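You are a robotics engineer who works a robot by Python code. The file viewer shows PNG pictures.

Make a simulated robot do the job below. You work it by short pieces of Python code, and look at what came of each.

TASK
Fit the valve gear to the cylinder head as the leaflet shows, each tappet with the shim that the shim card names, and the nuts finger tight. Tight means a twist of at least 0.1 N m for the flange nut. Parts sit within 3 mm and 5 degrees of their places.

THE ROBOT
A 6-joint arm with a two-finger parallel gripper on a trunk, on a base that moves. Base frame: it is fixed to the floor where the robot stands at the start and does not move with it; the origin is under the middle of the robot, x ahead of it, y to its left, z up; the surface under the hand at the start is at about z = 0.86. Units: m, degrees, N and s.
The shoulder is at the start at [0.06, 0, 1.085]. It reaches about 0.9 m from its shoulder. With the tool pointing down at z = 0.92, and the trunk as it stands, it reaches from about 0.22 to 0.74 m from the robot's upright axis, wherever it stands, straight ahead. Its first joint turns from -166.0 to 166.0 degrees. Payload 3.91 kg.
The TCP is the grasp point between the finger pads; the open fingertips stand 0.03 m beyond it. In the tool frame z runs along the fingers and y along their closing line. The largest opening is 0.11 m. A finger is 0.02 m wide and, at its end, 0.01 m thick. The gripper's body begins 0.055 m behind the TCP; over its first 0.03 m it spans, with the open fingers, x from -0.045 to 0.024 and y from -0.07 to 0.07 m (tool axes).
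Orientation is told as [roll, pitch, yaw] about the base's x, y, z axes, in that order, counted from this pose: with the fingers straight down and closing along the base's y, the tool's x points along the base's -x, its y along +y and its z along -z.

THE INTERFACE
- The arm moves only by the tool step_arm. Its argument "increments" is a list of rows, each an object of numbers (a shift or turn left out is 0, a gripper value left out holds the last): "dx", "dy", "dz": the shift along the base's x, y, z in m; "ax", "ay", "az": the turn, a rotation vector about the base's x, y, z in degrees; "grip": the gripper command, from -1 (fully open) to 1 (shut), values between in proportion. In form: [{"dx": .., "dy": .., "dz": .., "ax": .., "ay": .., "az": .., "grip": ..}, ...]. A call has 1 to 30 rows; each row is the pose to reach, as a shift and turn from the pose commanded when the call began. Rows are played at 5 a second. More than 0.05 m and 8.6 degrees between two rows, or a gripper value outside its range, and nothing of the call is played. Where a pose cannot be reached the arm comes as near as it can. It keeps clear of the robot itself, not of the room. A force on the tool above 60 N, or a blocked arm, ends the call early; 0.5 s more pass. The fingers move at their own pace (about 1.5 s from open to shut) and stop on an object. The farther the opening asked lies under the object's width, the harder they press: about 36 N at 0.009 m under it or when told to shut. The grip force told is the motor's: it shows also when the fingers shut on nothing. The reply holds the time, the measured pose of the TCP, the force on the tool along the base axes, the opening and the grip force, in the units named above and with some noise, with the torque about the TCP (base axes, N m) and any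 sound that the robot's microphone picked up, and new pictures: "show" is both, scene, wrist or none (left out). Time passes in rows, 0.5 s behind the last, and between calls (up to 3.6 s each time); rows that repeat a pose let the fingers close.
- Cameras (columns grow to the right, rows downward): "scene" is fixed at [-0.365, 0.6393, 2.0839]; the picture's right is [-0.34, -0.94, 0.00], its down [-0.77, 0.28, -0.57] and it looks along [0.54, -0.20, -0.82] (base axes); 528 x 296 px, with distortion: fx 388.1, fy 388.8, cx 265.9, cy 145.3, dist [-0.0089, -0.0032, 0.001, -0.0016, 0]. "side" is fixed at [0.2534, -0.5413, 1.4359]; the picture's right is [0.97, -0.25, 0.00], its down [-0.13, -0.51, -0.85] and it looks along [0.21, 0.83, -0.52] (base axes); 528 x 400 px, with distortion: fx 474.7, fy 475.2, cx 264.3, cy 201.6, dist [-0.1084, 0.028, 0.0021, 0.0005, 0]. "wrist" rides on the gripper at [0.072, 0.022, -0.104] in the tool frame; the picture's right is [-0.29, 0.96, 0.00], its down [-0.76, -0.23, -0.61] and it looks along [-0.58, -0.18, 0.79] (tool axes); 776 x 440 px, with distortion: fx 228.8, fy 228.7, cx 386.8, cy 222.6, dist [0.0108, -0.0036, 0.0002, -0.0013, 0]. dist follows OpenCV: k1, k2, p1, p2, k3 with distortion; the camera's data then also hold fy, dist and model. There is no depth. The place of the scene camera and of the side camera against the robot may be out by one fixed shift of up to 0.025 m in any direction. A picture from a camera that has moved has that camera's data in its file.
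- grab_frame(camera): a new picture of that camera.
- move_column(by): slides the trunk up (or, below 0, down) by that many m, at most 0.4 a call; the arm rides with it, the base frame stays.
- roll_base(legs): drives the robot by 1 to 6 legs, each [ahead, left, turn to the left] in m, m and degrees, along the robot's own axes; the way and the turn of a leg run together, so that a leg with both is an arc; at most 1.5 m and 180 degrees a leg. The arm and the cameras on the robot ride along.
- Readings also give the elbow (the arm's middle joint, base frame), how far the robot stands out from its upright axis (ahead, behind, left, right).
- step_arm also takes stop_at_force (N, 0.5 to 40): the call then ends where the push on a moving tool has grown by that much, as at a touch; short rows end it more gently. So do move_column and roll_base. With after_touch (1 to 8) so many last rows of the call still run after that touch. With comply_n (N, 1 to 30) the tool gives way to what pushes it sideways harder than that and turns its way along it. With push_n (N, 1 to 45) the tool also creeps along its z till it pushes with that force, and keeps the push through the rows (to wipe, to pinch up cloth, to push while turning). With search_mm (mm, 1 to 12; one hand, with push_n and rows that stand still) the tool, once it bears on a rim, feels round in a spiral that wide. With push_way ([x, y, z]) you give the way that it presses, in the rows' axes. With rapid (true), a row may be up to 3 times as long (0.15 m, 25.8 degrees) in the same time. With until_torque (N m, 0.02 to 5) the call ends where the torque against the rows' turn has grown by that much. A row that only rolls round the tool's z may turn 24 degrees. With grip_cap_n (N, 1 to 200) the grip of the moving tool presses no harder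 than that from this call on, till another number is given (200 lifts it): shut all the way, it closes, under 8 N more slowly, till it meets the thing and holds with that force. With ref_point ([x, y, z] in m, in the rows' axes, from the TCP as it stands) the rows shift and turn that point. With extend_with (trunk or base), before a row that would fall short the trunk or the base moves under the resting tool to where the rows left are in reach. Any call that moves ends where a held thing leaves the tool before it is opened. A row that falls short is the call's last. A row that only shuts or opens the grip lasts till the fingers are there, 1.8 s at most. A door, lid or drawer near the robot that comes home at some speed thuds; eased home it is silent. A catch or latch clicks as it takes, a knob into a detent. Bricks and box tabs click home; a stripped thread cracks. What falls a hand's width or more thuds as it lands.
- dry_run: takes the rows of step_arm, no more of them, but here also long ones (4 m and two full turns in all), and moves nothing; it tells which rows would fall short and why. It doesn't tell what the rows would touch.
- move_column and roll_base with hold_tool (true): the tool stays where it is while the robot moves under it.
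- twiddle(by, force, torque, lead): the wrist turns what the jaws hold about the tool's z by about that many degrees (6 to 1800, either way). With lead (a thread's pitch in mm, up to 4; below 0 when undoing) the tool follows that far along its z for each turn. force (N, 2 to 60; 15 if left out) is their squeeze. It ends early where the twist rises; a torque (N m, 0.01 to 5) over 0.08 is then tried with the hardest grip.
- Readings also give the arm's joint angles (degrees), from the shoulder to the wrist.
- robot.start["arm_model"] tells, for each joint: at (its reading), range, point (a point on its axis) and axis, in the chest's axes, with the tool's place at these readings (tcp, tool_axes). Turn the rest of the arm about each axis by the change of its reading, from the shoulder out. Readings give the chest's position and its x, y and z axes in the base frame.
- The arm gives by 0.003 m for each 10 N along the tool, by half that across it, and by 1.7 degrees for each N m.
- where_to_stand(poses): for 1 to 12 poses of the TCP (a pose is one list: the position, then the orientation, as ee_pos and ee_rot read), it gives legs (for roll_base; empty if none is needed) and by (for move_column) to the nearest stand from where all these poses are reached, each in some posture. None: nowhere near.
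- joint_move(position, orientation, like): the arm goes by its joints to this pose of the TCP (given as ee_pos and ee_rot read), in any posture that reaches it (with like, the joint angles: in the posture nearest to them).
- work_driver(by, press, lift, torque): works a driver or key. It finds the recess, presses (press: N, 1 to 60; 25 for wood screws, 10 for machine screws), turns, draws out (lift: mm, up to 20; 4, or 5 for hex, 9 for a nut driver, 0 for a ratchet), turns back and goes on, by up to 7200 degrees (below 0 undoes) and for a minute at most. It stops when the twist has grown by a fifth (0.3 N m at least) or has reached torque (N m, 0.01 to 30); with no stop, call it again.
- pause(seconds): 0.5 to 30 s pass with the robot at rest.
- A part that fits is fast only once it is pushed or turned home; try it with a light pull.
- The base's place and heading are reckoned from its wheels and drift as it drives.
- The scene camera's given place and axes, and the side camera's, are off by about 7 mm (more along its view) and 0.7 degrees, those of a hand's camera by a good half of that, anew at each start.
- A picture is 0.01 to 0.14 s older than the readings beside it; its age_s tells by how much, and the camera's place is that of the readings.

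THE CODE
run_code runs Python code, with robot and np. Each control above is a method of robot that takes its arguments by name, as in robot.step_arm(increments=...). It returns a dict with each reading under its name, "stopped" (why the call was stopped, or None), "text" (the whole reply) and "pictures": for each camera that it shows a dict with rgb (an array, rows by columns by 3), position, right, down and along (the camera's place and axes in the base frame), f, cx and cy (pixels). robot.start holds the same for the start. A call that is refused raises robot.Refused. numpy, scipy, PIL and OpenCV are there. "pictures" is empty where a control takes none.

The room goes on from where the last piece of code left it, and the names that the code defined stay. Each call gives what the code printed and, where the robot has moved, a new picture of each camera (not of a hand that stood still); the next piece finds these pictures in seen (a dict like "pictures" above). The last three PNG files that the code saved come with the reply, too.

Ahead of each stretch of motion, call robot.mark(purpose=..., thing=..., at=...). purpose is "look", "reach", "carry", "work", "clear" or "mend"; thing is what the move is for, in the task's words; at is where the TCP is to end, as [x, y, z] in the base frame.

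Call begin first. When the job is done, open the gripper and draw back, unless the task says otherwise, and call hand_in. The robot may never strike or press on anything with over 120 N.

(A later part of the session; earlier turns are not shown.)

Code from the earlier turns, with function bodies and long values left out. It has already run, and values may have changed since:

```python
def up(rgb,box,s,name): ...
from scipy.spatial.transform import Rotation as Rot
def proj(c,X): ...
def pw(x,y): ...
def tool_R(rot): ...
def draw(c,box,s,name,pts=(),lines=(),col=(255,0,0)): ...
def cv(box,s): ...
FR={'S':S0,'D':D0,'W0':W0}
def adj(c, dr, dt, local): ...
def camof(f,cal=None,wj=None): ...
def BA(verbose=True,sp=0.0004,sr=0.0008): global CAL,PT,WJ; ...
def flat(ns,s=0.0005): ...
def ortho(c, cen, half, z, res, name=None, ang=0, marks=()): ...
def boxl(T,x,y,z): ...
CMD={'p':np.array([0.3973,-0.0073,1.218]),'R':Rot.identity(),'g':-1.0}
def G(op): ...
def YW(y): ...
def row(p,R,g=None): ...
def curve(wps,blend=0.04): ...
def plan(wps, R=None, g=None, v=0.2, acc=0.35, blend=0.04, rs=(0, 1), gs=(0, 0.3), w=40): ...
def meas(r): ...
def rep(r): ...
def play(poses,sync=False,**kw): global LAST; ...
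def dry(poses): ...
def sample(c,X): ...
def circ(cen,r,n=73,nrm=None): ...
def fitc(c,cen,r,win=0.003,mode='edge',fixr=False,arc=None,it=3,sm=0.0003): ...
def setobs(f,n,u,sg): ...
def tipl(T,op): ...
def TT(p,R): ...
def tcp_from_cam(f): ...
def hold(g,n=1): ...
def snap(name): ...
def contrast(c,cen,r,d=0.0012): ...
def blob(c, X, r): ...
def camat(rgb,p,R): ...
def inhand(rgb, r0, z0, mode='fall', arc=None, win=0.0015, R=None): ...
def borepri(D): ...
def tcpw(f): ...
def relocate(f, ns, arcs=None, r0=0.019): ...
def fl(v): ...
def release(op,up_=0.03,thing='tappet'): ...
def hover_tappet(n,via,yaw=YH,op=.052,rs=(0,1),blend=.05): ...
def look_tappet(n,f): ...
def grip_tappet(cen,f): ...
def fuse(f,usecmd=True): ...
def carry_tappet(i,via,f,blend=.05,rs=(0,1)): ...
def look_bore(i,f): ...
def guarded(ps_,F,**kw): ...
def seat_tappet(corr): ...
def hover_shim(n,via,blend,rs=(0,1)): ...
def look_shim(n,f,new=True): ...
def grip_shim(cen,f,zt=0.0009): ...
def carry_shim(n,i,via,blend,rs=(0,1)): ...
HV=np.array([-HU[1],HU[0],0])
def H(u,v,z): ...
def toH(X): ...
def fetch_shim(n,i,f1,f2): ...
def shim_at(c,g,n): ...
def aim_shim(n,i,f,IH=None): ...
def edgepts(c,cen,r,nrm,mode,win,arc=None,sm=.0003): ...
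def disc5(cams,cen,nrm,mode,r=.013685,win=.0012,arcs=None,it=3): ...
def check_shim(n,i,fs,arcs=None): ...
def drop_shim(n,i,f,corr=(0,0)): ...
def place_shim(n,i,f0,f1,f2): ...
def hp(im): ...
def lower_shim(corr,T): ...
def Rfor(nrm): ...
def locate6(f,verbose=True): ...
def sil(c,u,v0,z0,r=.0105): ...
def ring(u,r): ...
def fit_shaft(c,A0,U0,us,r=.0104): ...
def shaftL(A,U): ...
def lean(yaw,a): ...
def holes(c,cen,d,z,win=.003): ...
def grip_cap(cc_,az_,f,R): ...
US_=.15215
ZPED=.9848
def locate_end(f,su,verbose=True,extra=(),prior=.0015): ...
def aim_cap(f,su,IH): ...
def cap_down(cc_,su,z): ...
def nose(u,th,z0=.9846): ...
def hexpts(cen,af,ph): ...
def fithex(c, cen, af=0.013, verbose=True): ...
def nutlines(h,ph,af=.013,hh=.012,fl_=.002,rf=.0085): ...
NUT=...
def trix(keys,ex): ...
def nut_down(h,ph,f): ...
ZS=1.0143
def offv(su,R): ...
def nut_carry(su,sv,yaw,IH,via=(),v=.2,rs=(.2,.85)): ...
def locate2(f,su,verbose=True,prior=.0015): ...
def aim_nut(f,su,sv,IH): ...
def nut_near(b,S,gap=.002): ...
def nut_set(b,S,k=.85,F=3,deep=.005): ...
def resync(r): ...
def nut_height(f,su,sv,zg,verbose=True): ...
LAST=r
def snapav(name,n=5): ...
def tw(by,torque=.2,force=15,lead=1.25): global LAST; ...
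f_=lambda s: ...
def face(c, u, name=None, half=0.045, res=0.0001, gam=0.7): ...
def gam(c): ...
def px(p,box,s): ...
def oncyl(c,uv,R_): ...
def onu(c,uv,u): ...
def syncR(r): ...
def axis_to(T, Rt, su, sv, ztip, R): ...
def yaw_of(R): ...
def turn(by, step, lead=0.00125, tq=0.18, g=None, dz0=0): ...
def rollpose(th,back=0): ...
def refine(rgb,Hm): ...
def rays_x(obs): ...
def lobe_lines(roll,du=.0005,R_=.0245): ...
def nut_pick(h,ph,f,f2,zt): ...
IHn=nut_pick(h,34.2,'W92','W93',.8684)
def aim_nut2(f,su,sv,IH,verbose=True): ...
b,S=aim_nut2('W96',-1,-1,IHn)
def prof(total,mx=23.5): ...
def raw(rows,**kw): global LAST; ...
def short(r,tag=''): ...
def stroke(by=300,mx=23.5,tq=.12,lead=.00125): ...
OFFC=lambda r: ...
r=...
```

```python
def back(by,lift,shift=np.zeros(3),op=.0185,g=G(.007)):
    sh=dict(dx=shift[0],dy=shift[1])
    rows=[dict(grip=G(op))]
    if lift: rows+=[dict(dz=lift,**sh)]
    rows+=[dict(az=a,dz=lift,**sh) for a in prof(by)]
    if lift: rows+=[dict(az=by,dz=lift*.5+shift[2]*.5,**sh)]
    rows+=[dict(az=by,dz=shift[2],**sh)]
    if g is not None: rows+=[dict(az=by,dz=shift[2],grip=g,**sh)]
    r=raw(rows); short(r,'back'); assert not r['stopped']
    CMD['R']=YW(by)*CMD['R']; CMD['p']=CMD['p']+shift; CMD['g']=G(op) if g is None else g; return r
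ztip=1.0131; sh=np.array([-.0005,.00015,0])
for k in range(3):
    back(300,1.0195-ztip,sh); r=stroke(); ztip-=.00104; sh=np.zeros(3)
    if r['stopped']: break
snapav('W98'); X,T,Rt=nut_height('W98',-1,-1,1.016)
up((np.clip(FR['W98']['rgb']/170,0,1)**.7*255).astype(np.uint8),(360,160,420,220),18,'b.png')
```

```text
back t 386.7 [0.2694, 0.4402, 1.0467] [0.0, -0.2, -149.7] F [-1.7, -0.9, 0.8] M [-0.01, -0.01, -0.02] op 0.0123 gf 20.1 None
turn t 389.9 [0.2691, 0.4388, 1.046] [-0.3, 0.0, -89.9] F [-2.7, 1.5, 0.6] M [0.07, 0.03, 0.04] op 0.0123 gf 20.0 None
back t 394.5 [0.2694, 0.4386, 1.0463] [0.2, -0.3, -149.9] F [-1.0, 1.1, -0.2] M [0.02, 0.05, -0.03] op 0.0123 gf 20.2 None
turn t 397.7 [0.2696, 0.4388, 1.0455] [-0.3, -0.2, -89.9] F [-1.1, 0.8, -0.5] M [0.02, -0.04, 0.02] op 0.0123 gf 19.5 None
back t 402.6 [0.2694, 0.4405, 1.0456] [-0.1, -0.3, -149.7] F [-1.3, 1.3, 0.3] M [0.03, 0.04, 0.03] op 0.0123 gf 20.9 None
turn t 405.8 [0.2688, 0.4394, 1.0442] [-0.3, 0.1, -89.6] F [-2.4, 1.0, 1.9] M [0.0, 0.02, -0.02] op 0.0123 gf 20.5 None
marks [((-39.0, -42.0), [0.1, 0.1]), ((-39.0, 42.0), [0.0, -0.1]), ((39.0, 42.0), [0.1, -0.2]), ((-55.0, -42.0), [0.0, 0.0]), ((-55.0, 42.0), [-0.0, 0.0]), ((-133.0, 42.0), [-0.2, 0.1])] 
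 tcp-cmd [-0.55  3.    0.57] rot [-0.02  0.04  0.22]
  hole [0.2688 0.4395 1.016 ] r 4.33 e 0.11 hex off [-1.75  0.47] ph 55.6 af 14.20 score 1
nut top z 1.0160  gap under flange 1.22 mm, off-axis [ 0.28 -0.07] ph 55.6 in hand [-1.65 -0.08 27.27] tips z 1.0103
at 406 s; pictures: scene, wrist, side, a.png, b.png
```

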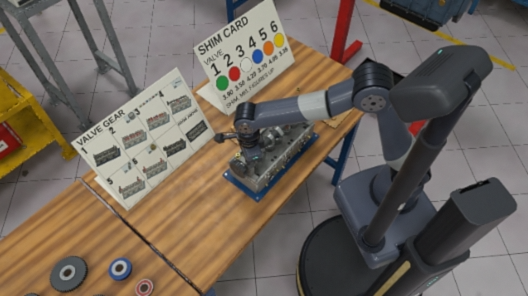

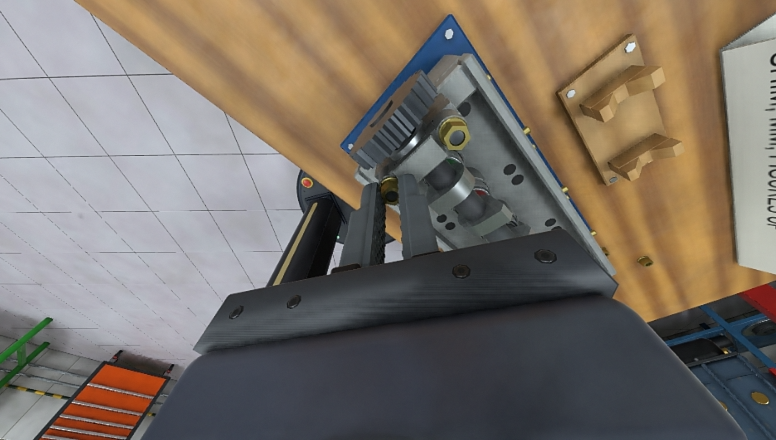

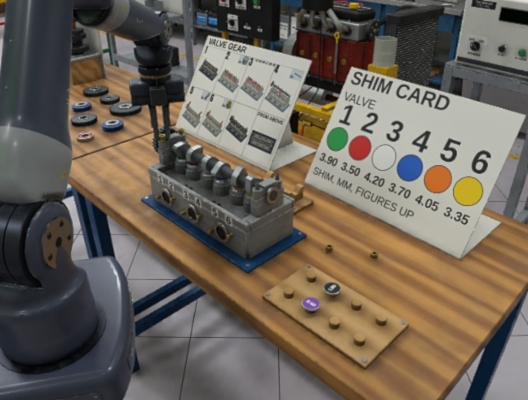

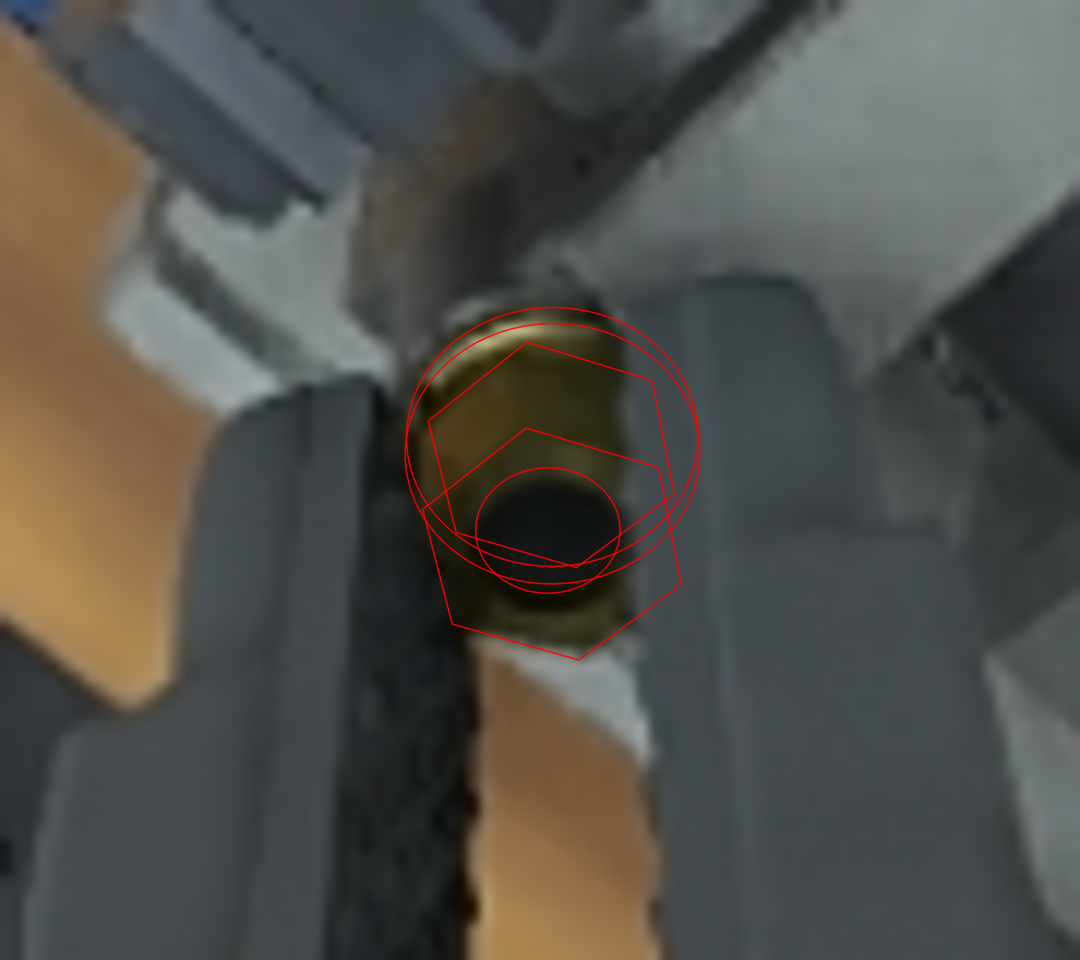

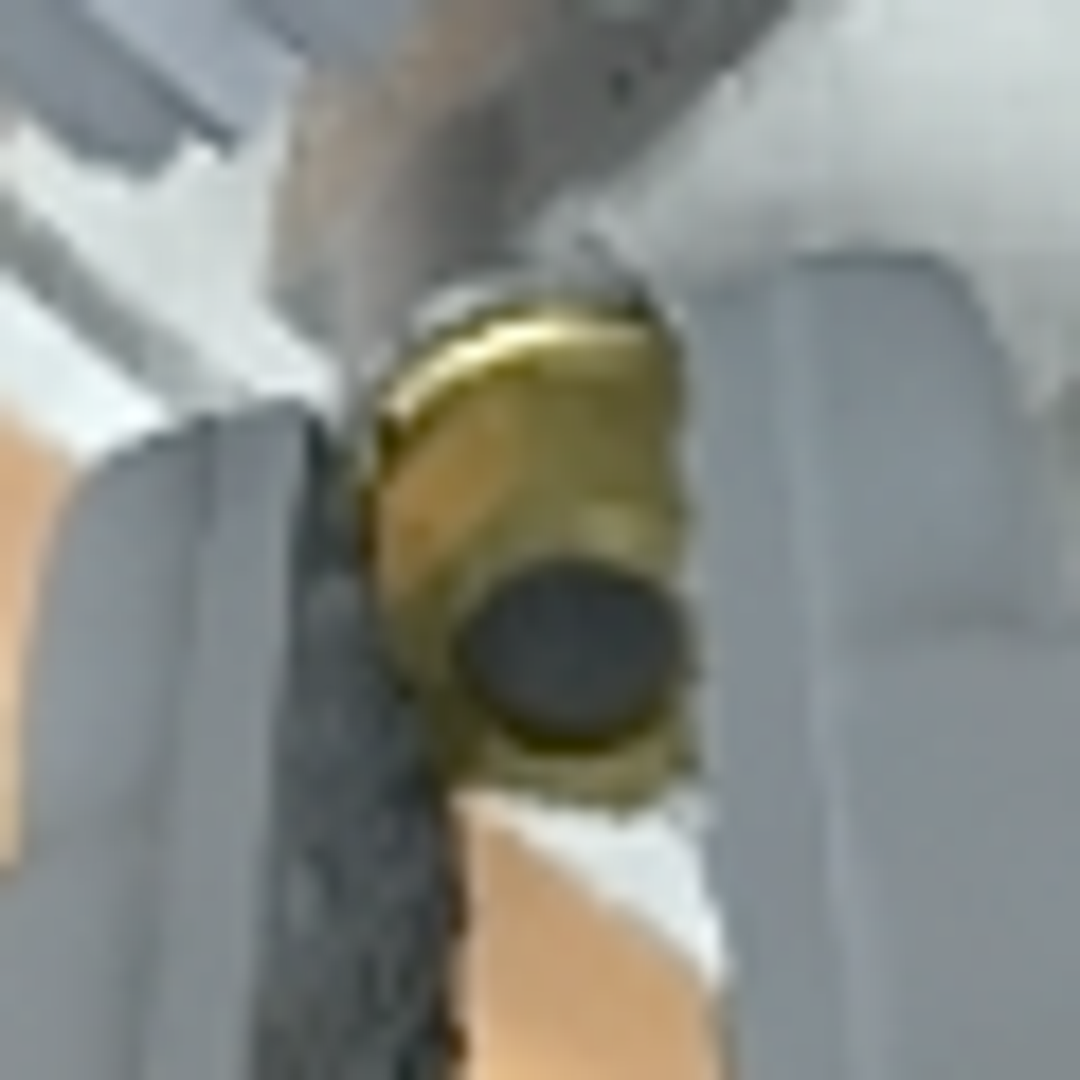

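```python
def finish():
    for i in range(8):
        if LAST['moment'][2]>.19 and i>0: break
        n=3 if LAST['moment'][2]<.12 else 2
        r=raw([dict(az=-k) for k in range(1,n+1)]); short(r,'snug'); CMD['R']=YW(-n)*CMD['R']
        if r['opening']>.0132: print('pads riding over the corners'); break
back(300,1.0195-1.0101,np.array([-.0002,.0001,0]),g=1.)
r=stroke(300,11,tq=.12)
if r['stopped']: finish()
```

```text
back t 411.0 [0.2713, 0.4387, 1.0428] [0.1, -0.3, -149.7] F [0.1, 0.5, 0.2] M [0.0, 0.0, -0.01] op 0.0119 gf 36.4 None
turn t 416.4 [0.2681, 0.4403, 1.0422] [-0.3, 0.0, -36.9] F [0.2, -1.0, 1.1] M [0.05, 0.01, -0.13] op 0.0119 gf 36.0 stopped in row 25: the torque grew by the amount asked; the commanded pose is now the measured one
  turned 247.1
snug t 417.3 [0.2681, 0.4403, 1.0422] [-0.4, 0.0, -39.3] F [1.2, -0.1, 0.9] M [0.03, 0.04, 0.19] op 0.0119 gf 36.0 None
snug t 417.9 [0.2681, 0.4404, 1.0422] [-0.6, -0.1, -41.3] F [1.2, -0.8, 0.2] M [0.0, -0.01, 0.17] op 0.0119 gf 36.5 None
snug t 418.5 [0.2681, 0.4404, 1.0422] [-0.6, 0.0, -43.2] F [-1.1, -1.1, 0.1] M [-0.01, -0.01, 0.23] op 0.0119 gf 36.3 None
at 419 s; pictures: scene, wrist, side
```

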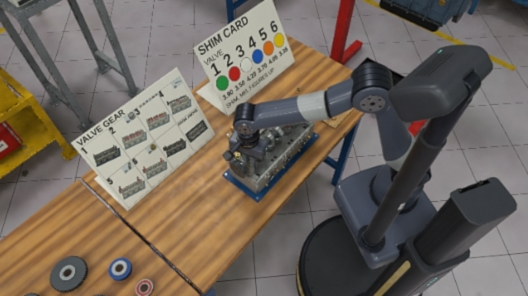

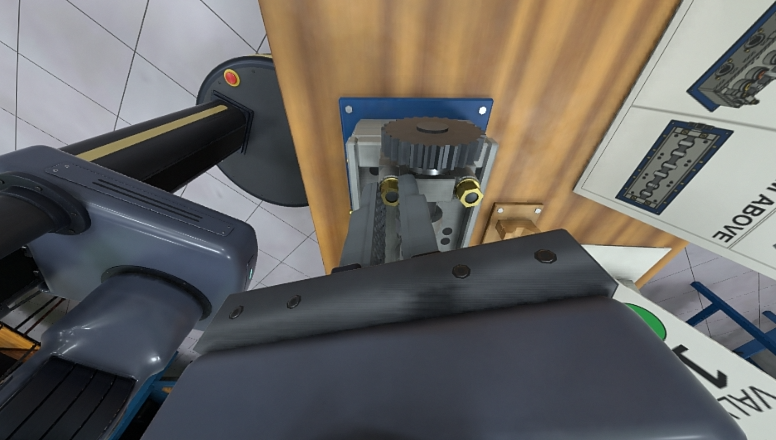

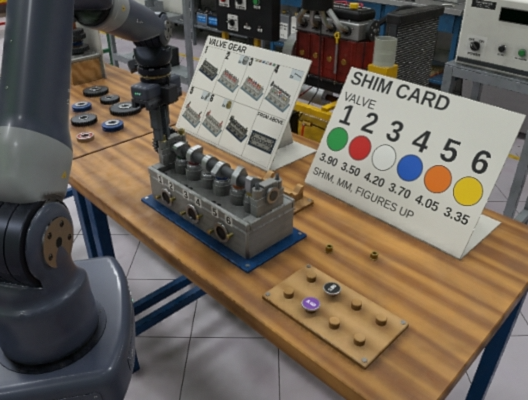

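```python
CMD['p']=meas(LAST)[0]-np.array([-.0005,.0012,.001]); CMD['R']=syncR(LAST); CMD['g']=1.
robot.mark(purpose='clear',thing='second flange nut',at=fl(CMD['p']+[0,0,.04]))
play(hold(G(.0185),1))
snapav('W99'); X,T,Rt=nut_height('W99',-1,-1,1.015); up((np.clip(FR['W99']['rgb']/220,0,1)**.7*255).astype(np.uint8),(360,150,500,230),9,'b.png')
p0=CMD['p'].copy(); hov=NUT['A'][0]+[0,0,.0555]; RN=YW(114)
ps=plan([np.r_[p0[:2],1.085],[0.50,0.20,1.095],np.r_[hov[:2],1.05],hov],RN,G(.03),v=.22,blend=.03,rs=(.06,.8),gs=(.2,.6),w=42)+[(hov,RN,None)]; dry(ps); print(len(ps),[(toH(q[0])*1e3).round().tolist() for q in ps[-12:]])
```

```text
t 419.1 pos [0.2679 0.4406 1.0426] err mm [-0.7  1.4  1.4] rot [-0.3, 0.0, -43.5] F [0.7, 0.5, 0.4] M [0.0, 0.0, 0.01] op 0.0183 gf 0.0 stopped None
  > mean force: [0.27, -0.21, -0.12]
  > joints allow a turn about the tool's z of: [60.0, -280.0]
marks [((-55.0, 42.0), [-0.0, 0.0])] 
 tcp-cmd [-1.3  2.   1.6] rot [-0.03 -0.01 -0.02]
  hole [0.2686 0.4391 1.015 ] r 4.43 e 0.11 hex off [-0.01  0.  ] ph 48.4 af 13.09 score 22
nut top z 1.0158  gap under flange 1.03 mm, off-axis [-0.13 -0.08] ph 48.4 in hand [-1.91 -0.3  26.98] tips z 1.0098
every row is in reach
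27 [[141.0, 46.0, 1094.0], [163.0, 52.0, 1093.0], [183.0, 58.0, 1087.0], [202.0, 64.0, 1077.0], [220.0, 70.0, 1066.0], [236.0, 76.0, 1052.0], [246.0, 79.0, 1026.0], [246.0, 80.0, 983.0], [246.0, 80.0, 950.0], [246.0, 80.0, 931.0], [246.0, 80.0, 924.0], [246.0, 80.0, 924.0]]
at 419 s; pictures: scene, wrist, side, a.png, b.png
```

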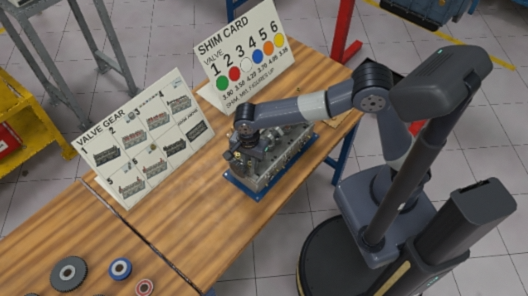

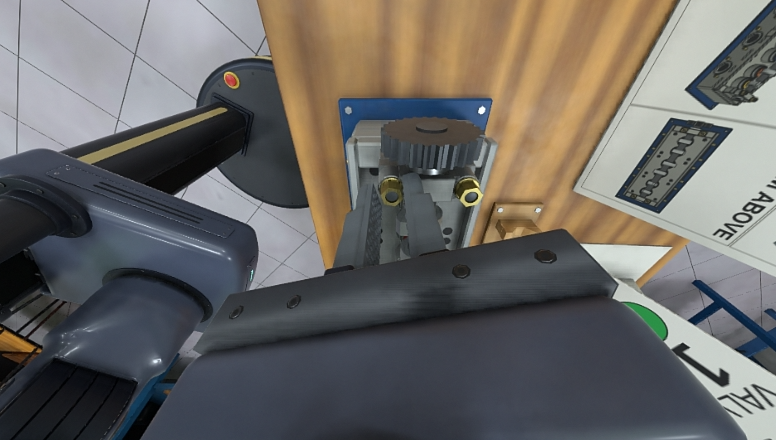

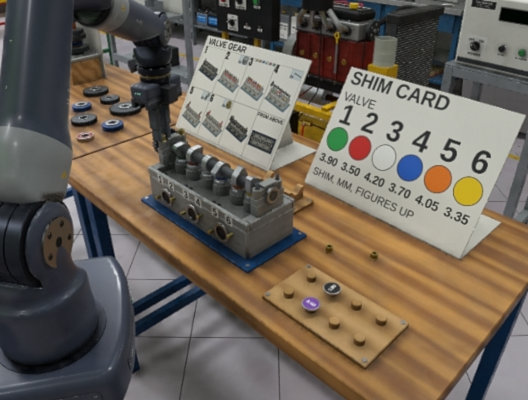

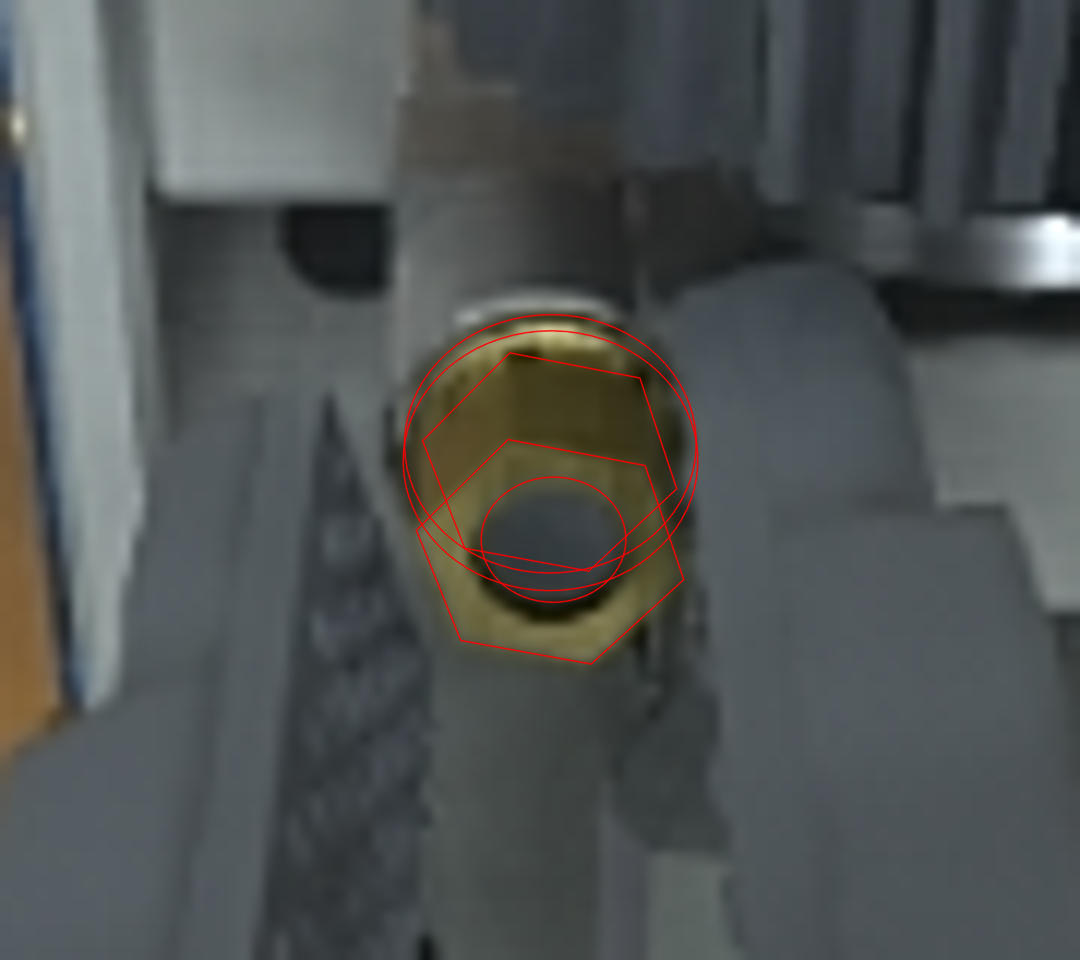

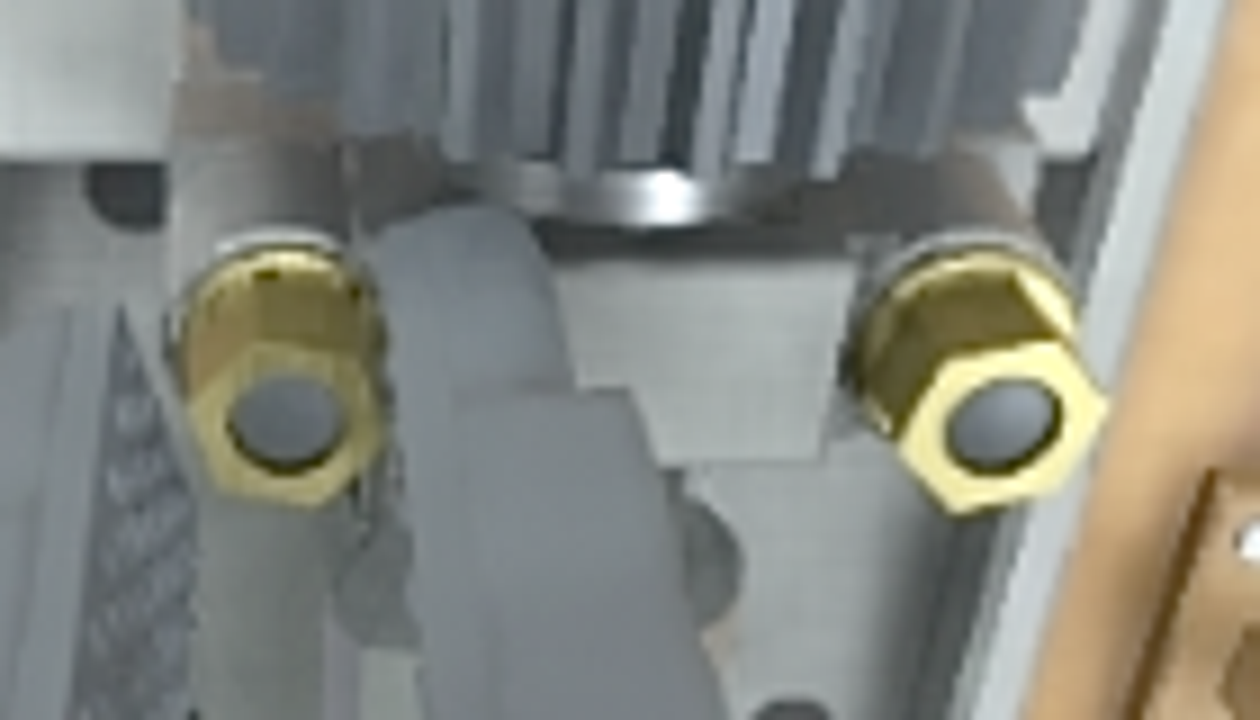

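```python
robot.mark(purpose='reach',thing='third flange nut',at=fl(hov-[0,0,.03]))
play(ps)
c=snapav('W100'); h,ph,af,r_=fithex(c,NUT['A'][0]); hB=fithex(c,NUT['B'][0])
uv=proj(c,h).astype(int); draw(c,(uv[0]-60,uv[1]-40,uv[0]+60,uv[1]+80),9,'a.png',[],nutlines(h,ph,af))
```

```text
t 424.9 pos [0.5604 0.1475 0.9255] err mm [ 0.6 -0.9  1.5] rot [0.1, 0.0, 113.4] F [-0.2, -0.2, -0.1] M [-0.01, -0.01, 0.0] op 0.0304 gf 0.0 stopped None
  > joints allow a turn about the tool's z of: [270.0, -70.0]
  hole [0.5605 0.1494 0.8685] r 4.28 e 0.05 hex off [0.07 0.04] ph 23.7 af 13.09 score 51
  hole [0.6381 0.1059 0.8685] r 4.28 e 0.09 hex off [ 0.02 -0.07] ph 10.1 af 13.12 score 117
at 425 s; pictures: scene, wrist, side, a.png
```

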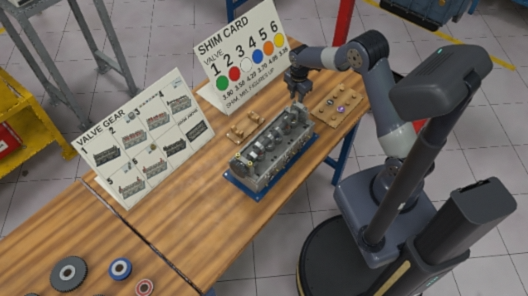

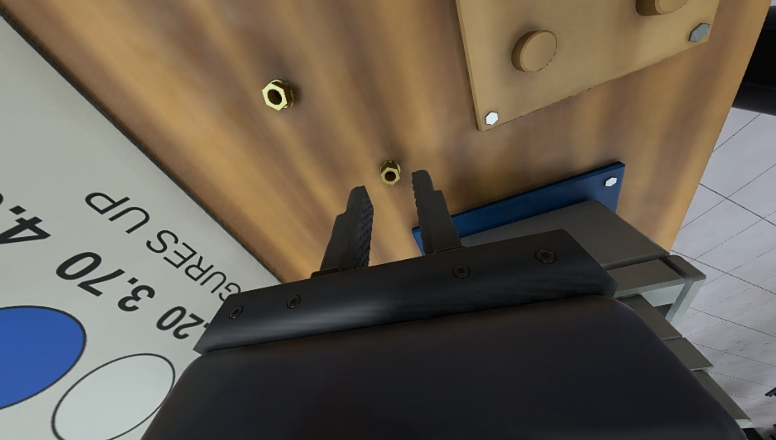

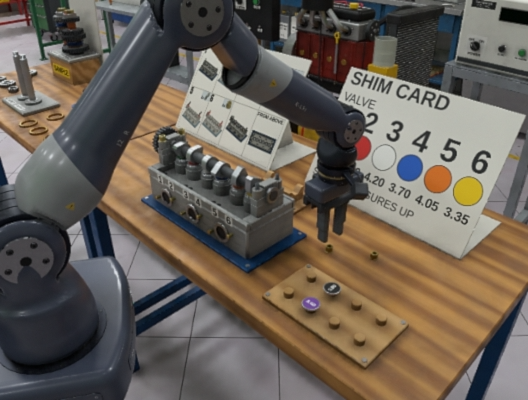

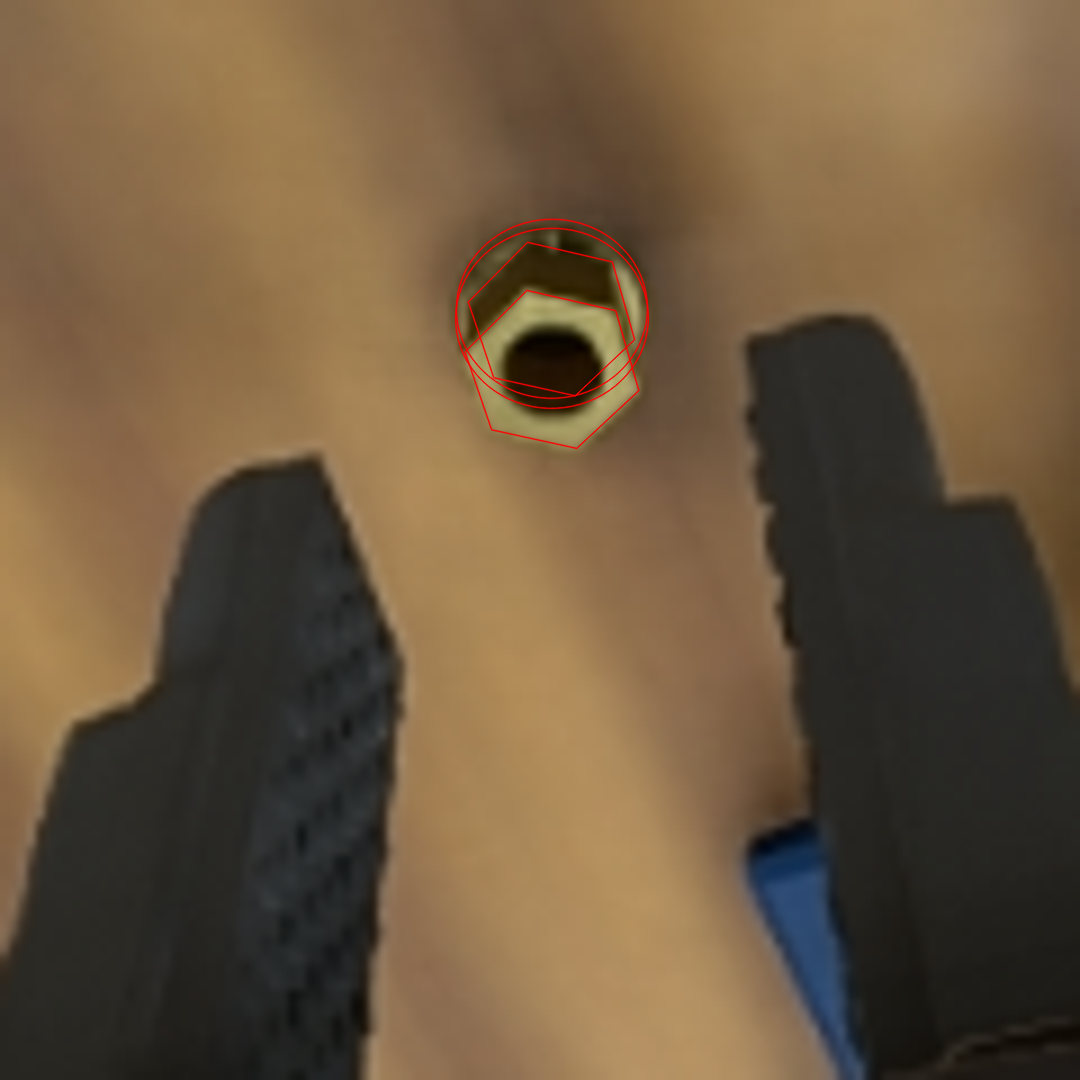

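```python
IHn=nut_pick(h,ph,'W100','W101',.8688); import shutil; shutil.copy('a.png','b.png')
assert .0115<LAST['opening']<.0132 and abs(IHn[0]+.0013)<.0015
def offv(su,R):
    Rt=TT([0,0,0],R)[1]; m=np.array([-.0005,.0022,.0008]) if su<0 else np.array([0,.0006,.0008])
    return m+Rt@np.array([.0015,.00035,0])
ps,tgt=nut_carry(1,1,172,IHn,v=.18,rs=(.15,.85)); dry(ps)
robot.mark(purpose='carry',thing='third flange nut onto the far stud at the valve-6 end',at=fl(tgt-[0,0,.031]))
play(ps)
snapav('W102'); b,S=aim_nut2('W102',1,1,IHn)
```

```text
t 427.6 pos [0.5622 0.1471 0.8967] err mm [ 1.7 -1.2  2.1] rot [0.1, -0.2, 113.3] F [0.0, -0.8, 1.4] M [-0.06, -0.04, 0.02] op 0.0121 gf 18.9 stopped None
  > mean force: [-0.05, 0.1, 0.21]
  > joints allow a turn about the tool's z of: [270.0, -70.0]
  hole [0.5607 0.1491 0.8688] r 4.29 e 0.08 hex off [-0.06  0.07] ph 22.7 af 13.12 score 29
in hand [-1.0511 -0.2793 27.0551]
every row is in reach
t 430.5 pos [0.4665 0.2043 1.0779] err mm [0.4 2.  0.3] rot [0.3, -0.3, 171.4] F [0.0, -0.2, 0.1] M [0.02, -0.05, 0.02] op 0.0121 gf 19.1 stopped None
  > joints allow a turn about the tool's z of: [310.0, -20.0]
marks [((39.0, 42.0), [-0.1, 0.0]), ((-55.0, 42.0), [0.0, -0.0]), ((55.0, 42.0), [-0.1, -0.0]), ((133.0, 42.0), [0.1, 0.1]), ((175.0, -74.0), [0.1, 0.1])] 
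 tcp-cmd [0.46 0.43 1.17] rot [-0.    0.03 -0.05]
nut bottom - stud top: uvz [-0.8  -0.83 25.37] tool [ -1.22  -0.02 -25.37]
at 431 s; pictures: scene, wrist, side, b.png, a.png
```

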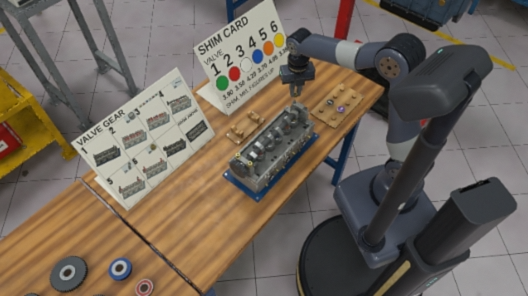

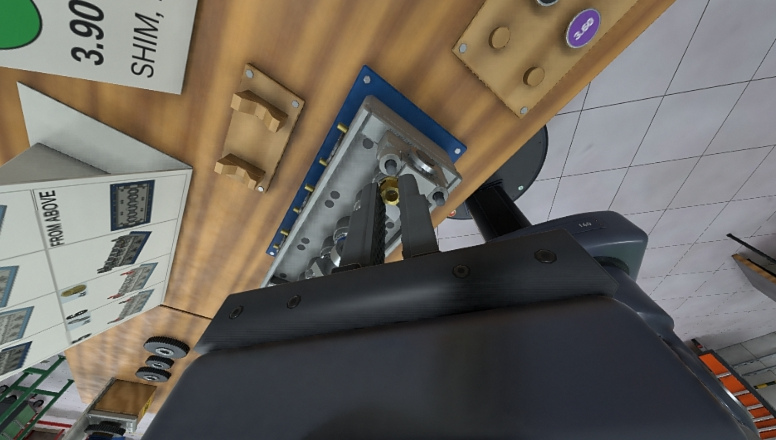

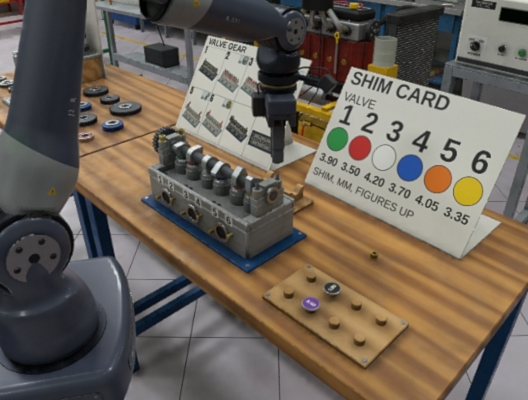

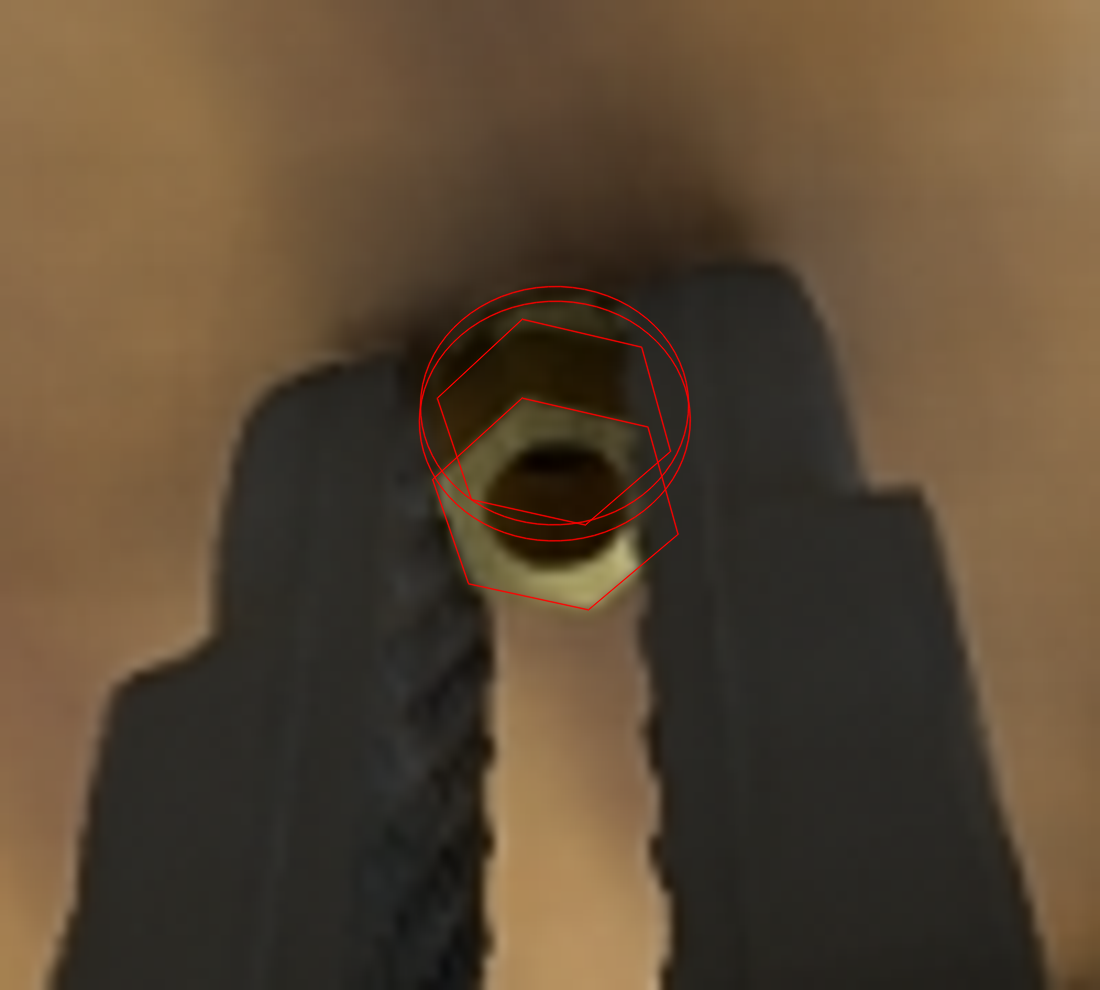

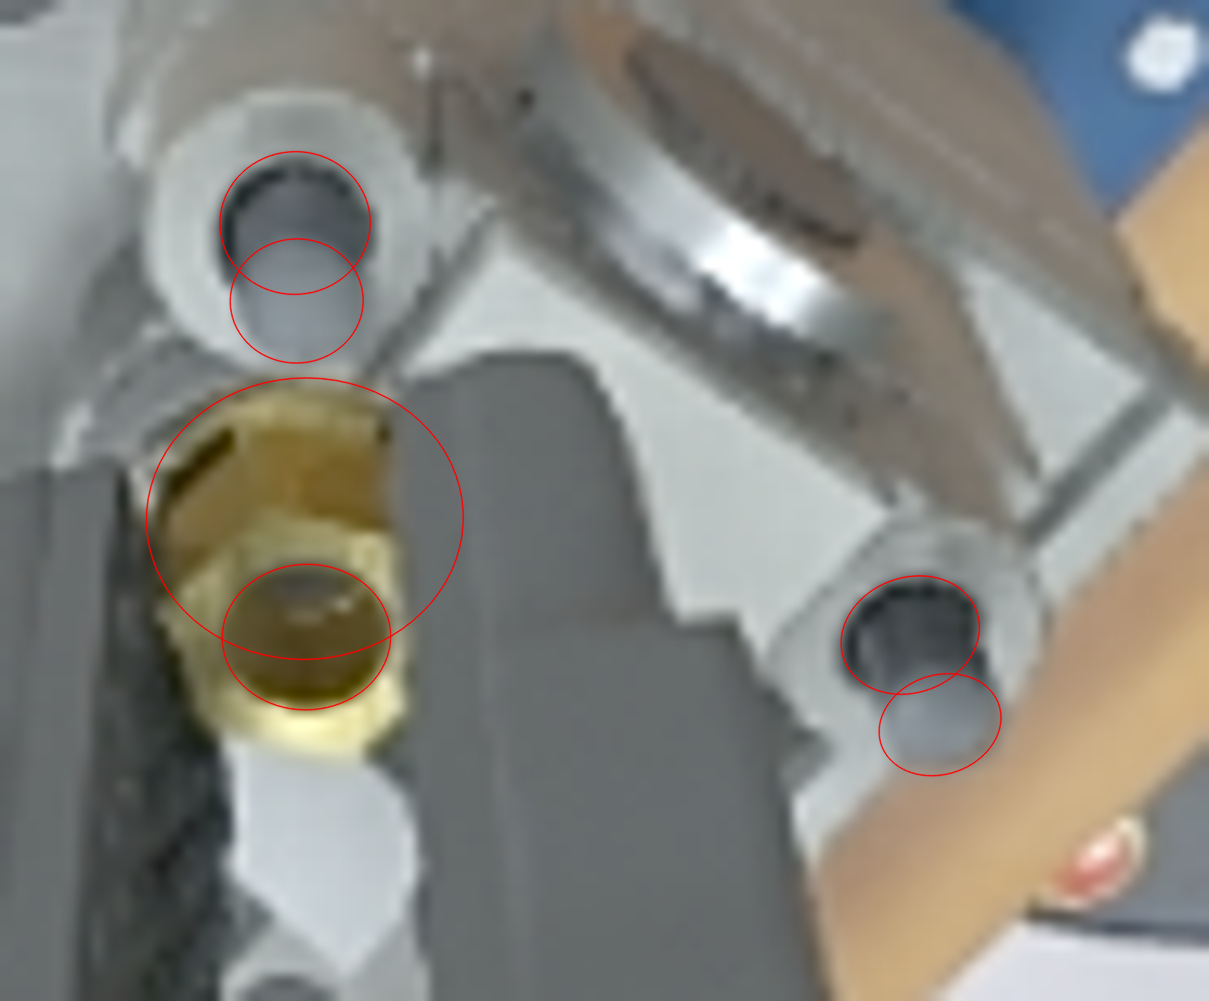

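```python
CMD['R']=Rot.from_euler('xyz',[.37,-.07,171.45],degrees=True); R=YW(172)
T_,Rt_=locate2('W102',1,False)[1:]; b2=T_+(R*CMD['R'].inv()).apply(b-T_)
p=CMD['p']+(S+[0,0,.002]-b2)
play(plan([p+[0,0,.004],p],R,v=.04,acc=.1,blend=.003,rs=(0,.6))+[(p,R,None)])
snapav('W103'); b,S=aim_nut2('W103',1,1,IHn)
```

```text
t 431.8 pos [0.4679 0.2037 1.0546] err mm [0.7 1.9 0.4] rot [-0.2, -0.2, 172.0] F [-0.3, -0.2, 0.3] M [-0.01, -0.02, 0.02] op 0.0121 gf 19.1 stopped None
  > joints allow a turn about the tool's z of: [310.0, -20.0]
marks [((-39.0, 42.0), [-0.0, -0.0]), ((39.0, 42.0), [0.1, 0.0]), ((-55.0, 42.0), [-0.1, -0.0]), ((55.0, 42.0), [0.1, 0.1]), ((133.0, 42.0), [-0.1, -0.0]), ((175.0, -74.0), [-0.1, -0.2])] 
 tcp-cmd [0.64 1.   1.35] rot [ 0.03  0.01 -0.  ]
nut bottom - stud top: uvz [-0.39  0.43  2.19] tool [ 0.09 -0.58 -2.19]
at 432 s; pictures: scene, wrist, side, a.png
```

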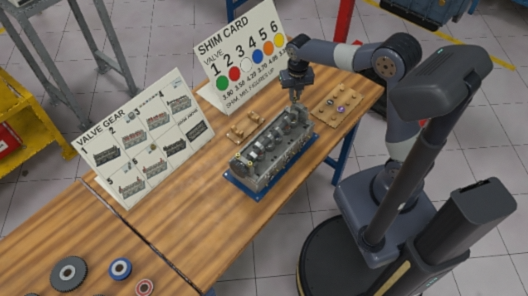

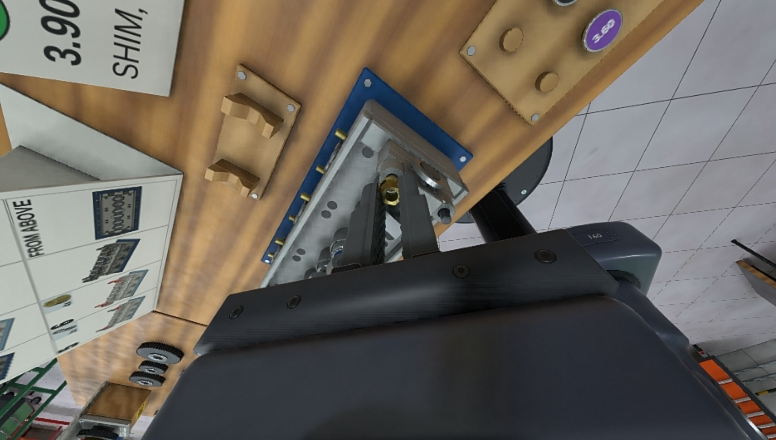

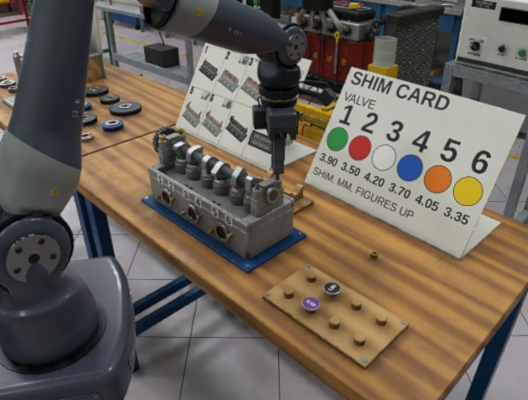

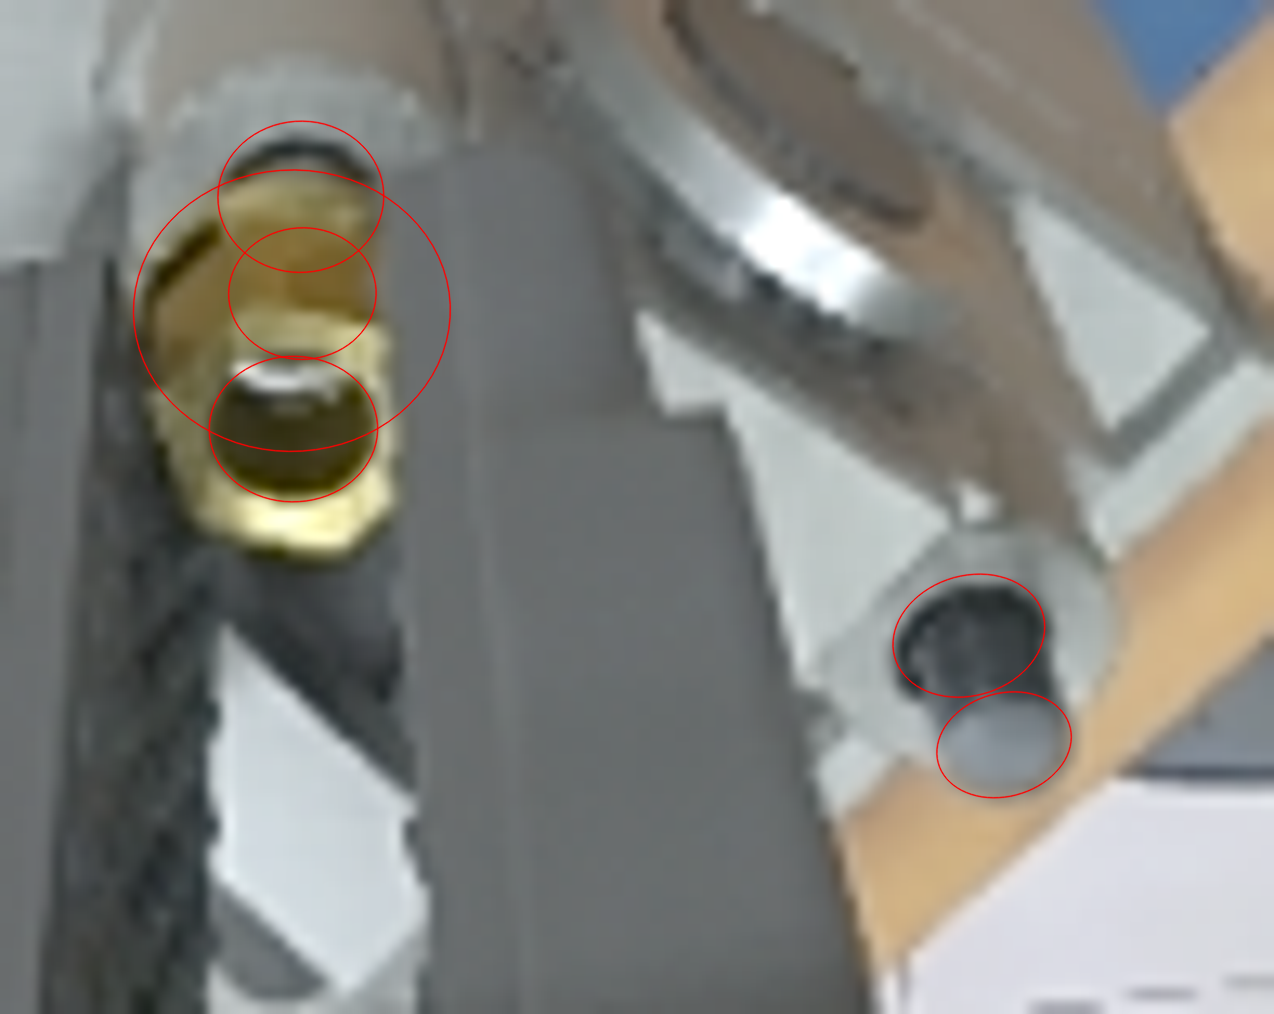

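```python
r=nut_set(b,S,k=.95,deep=.007)
snapav('W104'); b,S=aim_nut2('W104',1,1,IHn); X,T,Rt=nut_height('W104',1,1,1.0205,False)
```

```text
t 434.6 pos [0.4668 0.2022 1.0474] err mm [-0.2  1.   1.7] rot [-0.2, -0.2, 172.0] F [-2.5, 0.6, 2.0] M [-0.04, 0.0, 0.03] op 0.0121 gf 19.2 stopped stopped in row 11: the force on the tool changed by as much as was asked; the commanded pose now lies on the row's line, as far along as the tool got
  > joints allow a turn about the tool's z of: [310.0, -20.0]
  > stopped in row 11: the force on the tool changed by as much as was asked; the commanded pose now lies on the row's line, as far along as the tool got
cmd now [0.467  0.2012 1.0462]
marks [((-39.0, 42.0), [0.0, -0.1]), ((39.0, 42.0), [-0.0, -0.0]), ((-55.0, 42.0), [0.0, 0.0]), ((55.0, 42.0), [-0.1, 0.1]), ((133.0, 42.0), [0.1, 0.0]), ((175.0, -74.0), [-0.0, -0.1])] 
 tcp-cmd [0.18 0.77 1.75] rot [0.03 0.03 0.01]
nut bottom - stud top: uvz [-0.07 -0.5  -5.39] tool [-0.42  0.27  5.39]
  hole [0.4661 0.2025 1.0205] r 4.30 e 0.07 hex off [-0.26 -0.14] ph 20.4 af 13.16 score 36
nut top z 1.0210  gap under flange 6.25 mm, off-axis [-0.15 -0.35] ph 20.4 in hand [-0.75 -0.2  26.91] tips z 1.0150
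at 435 s; pictures: scene, wrist, side, a.png
```

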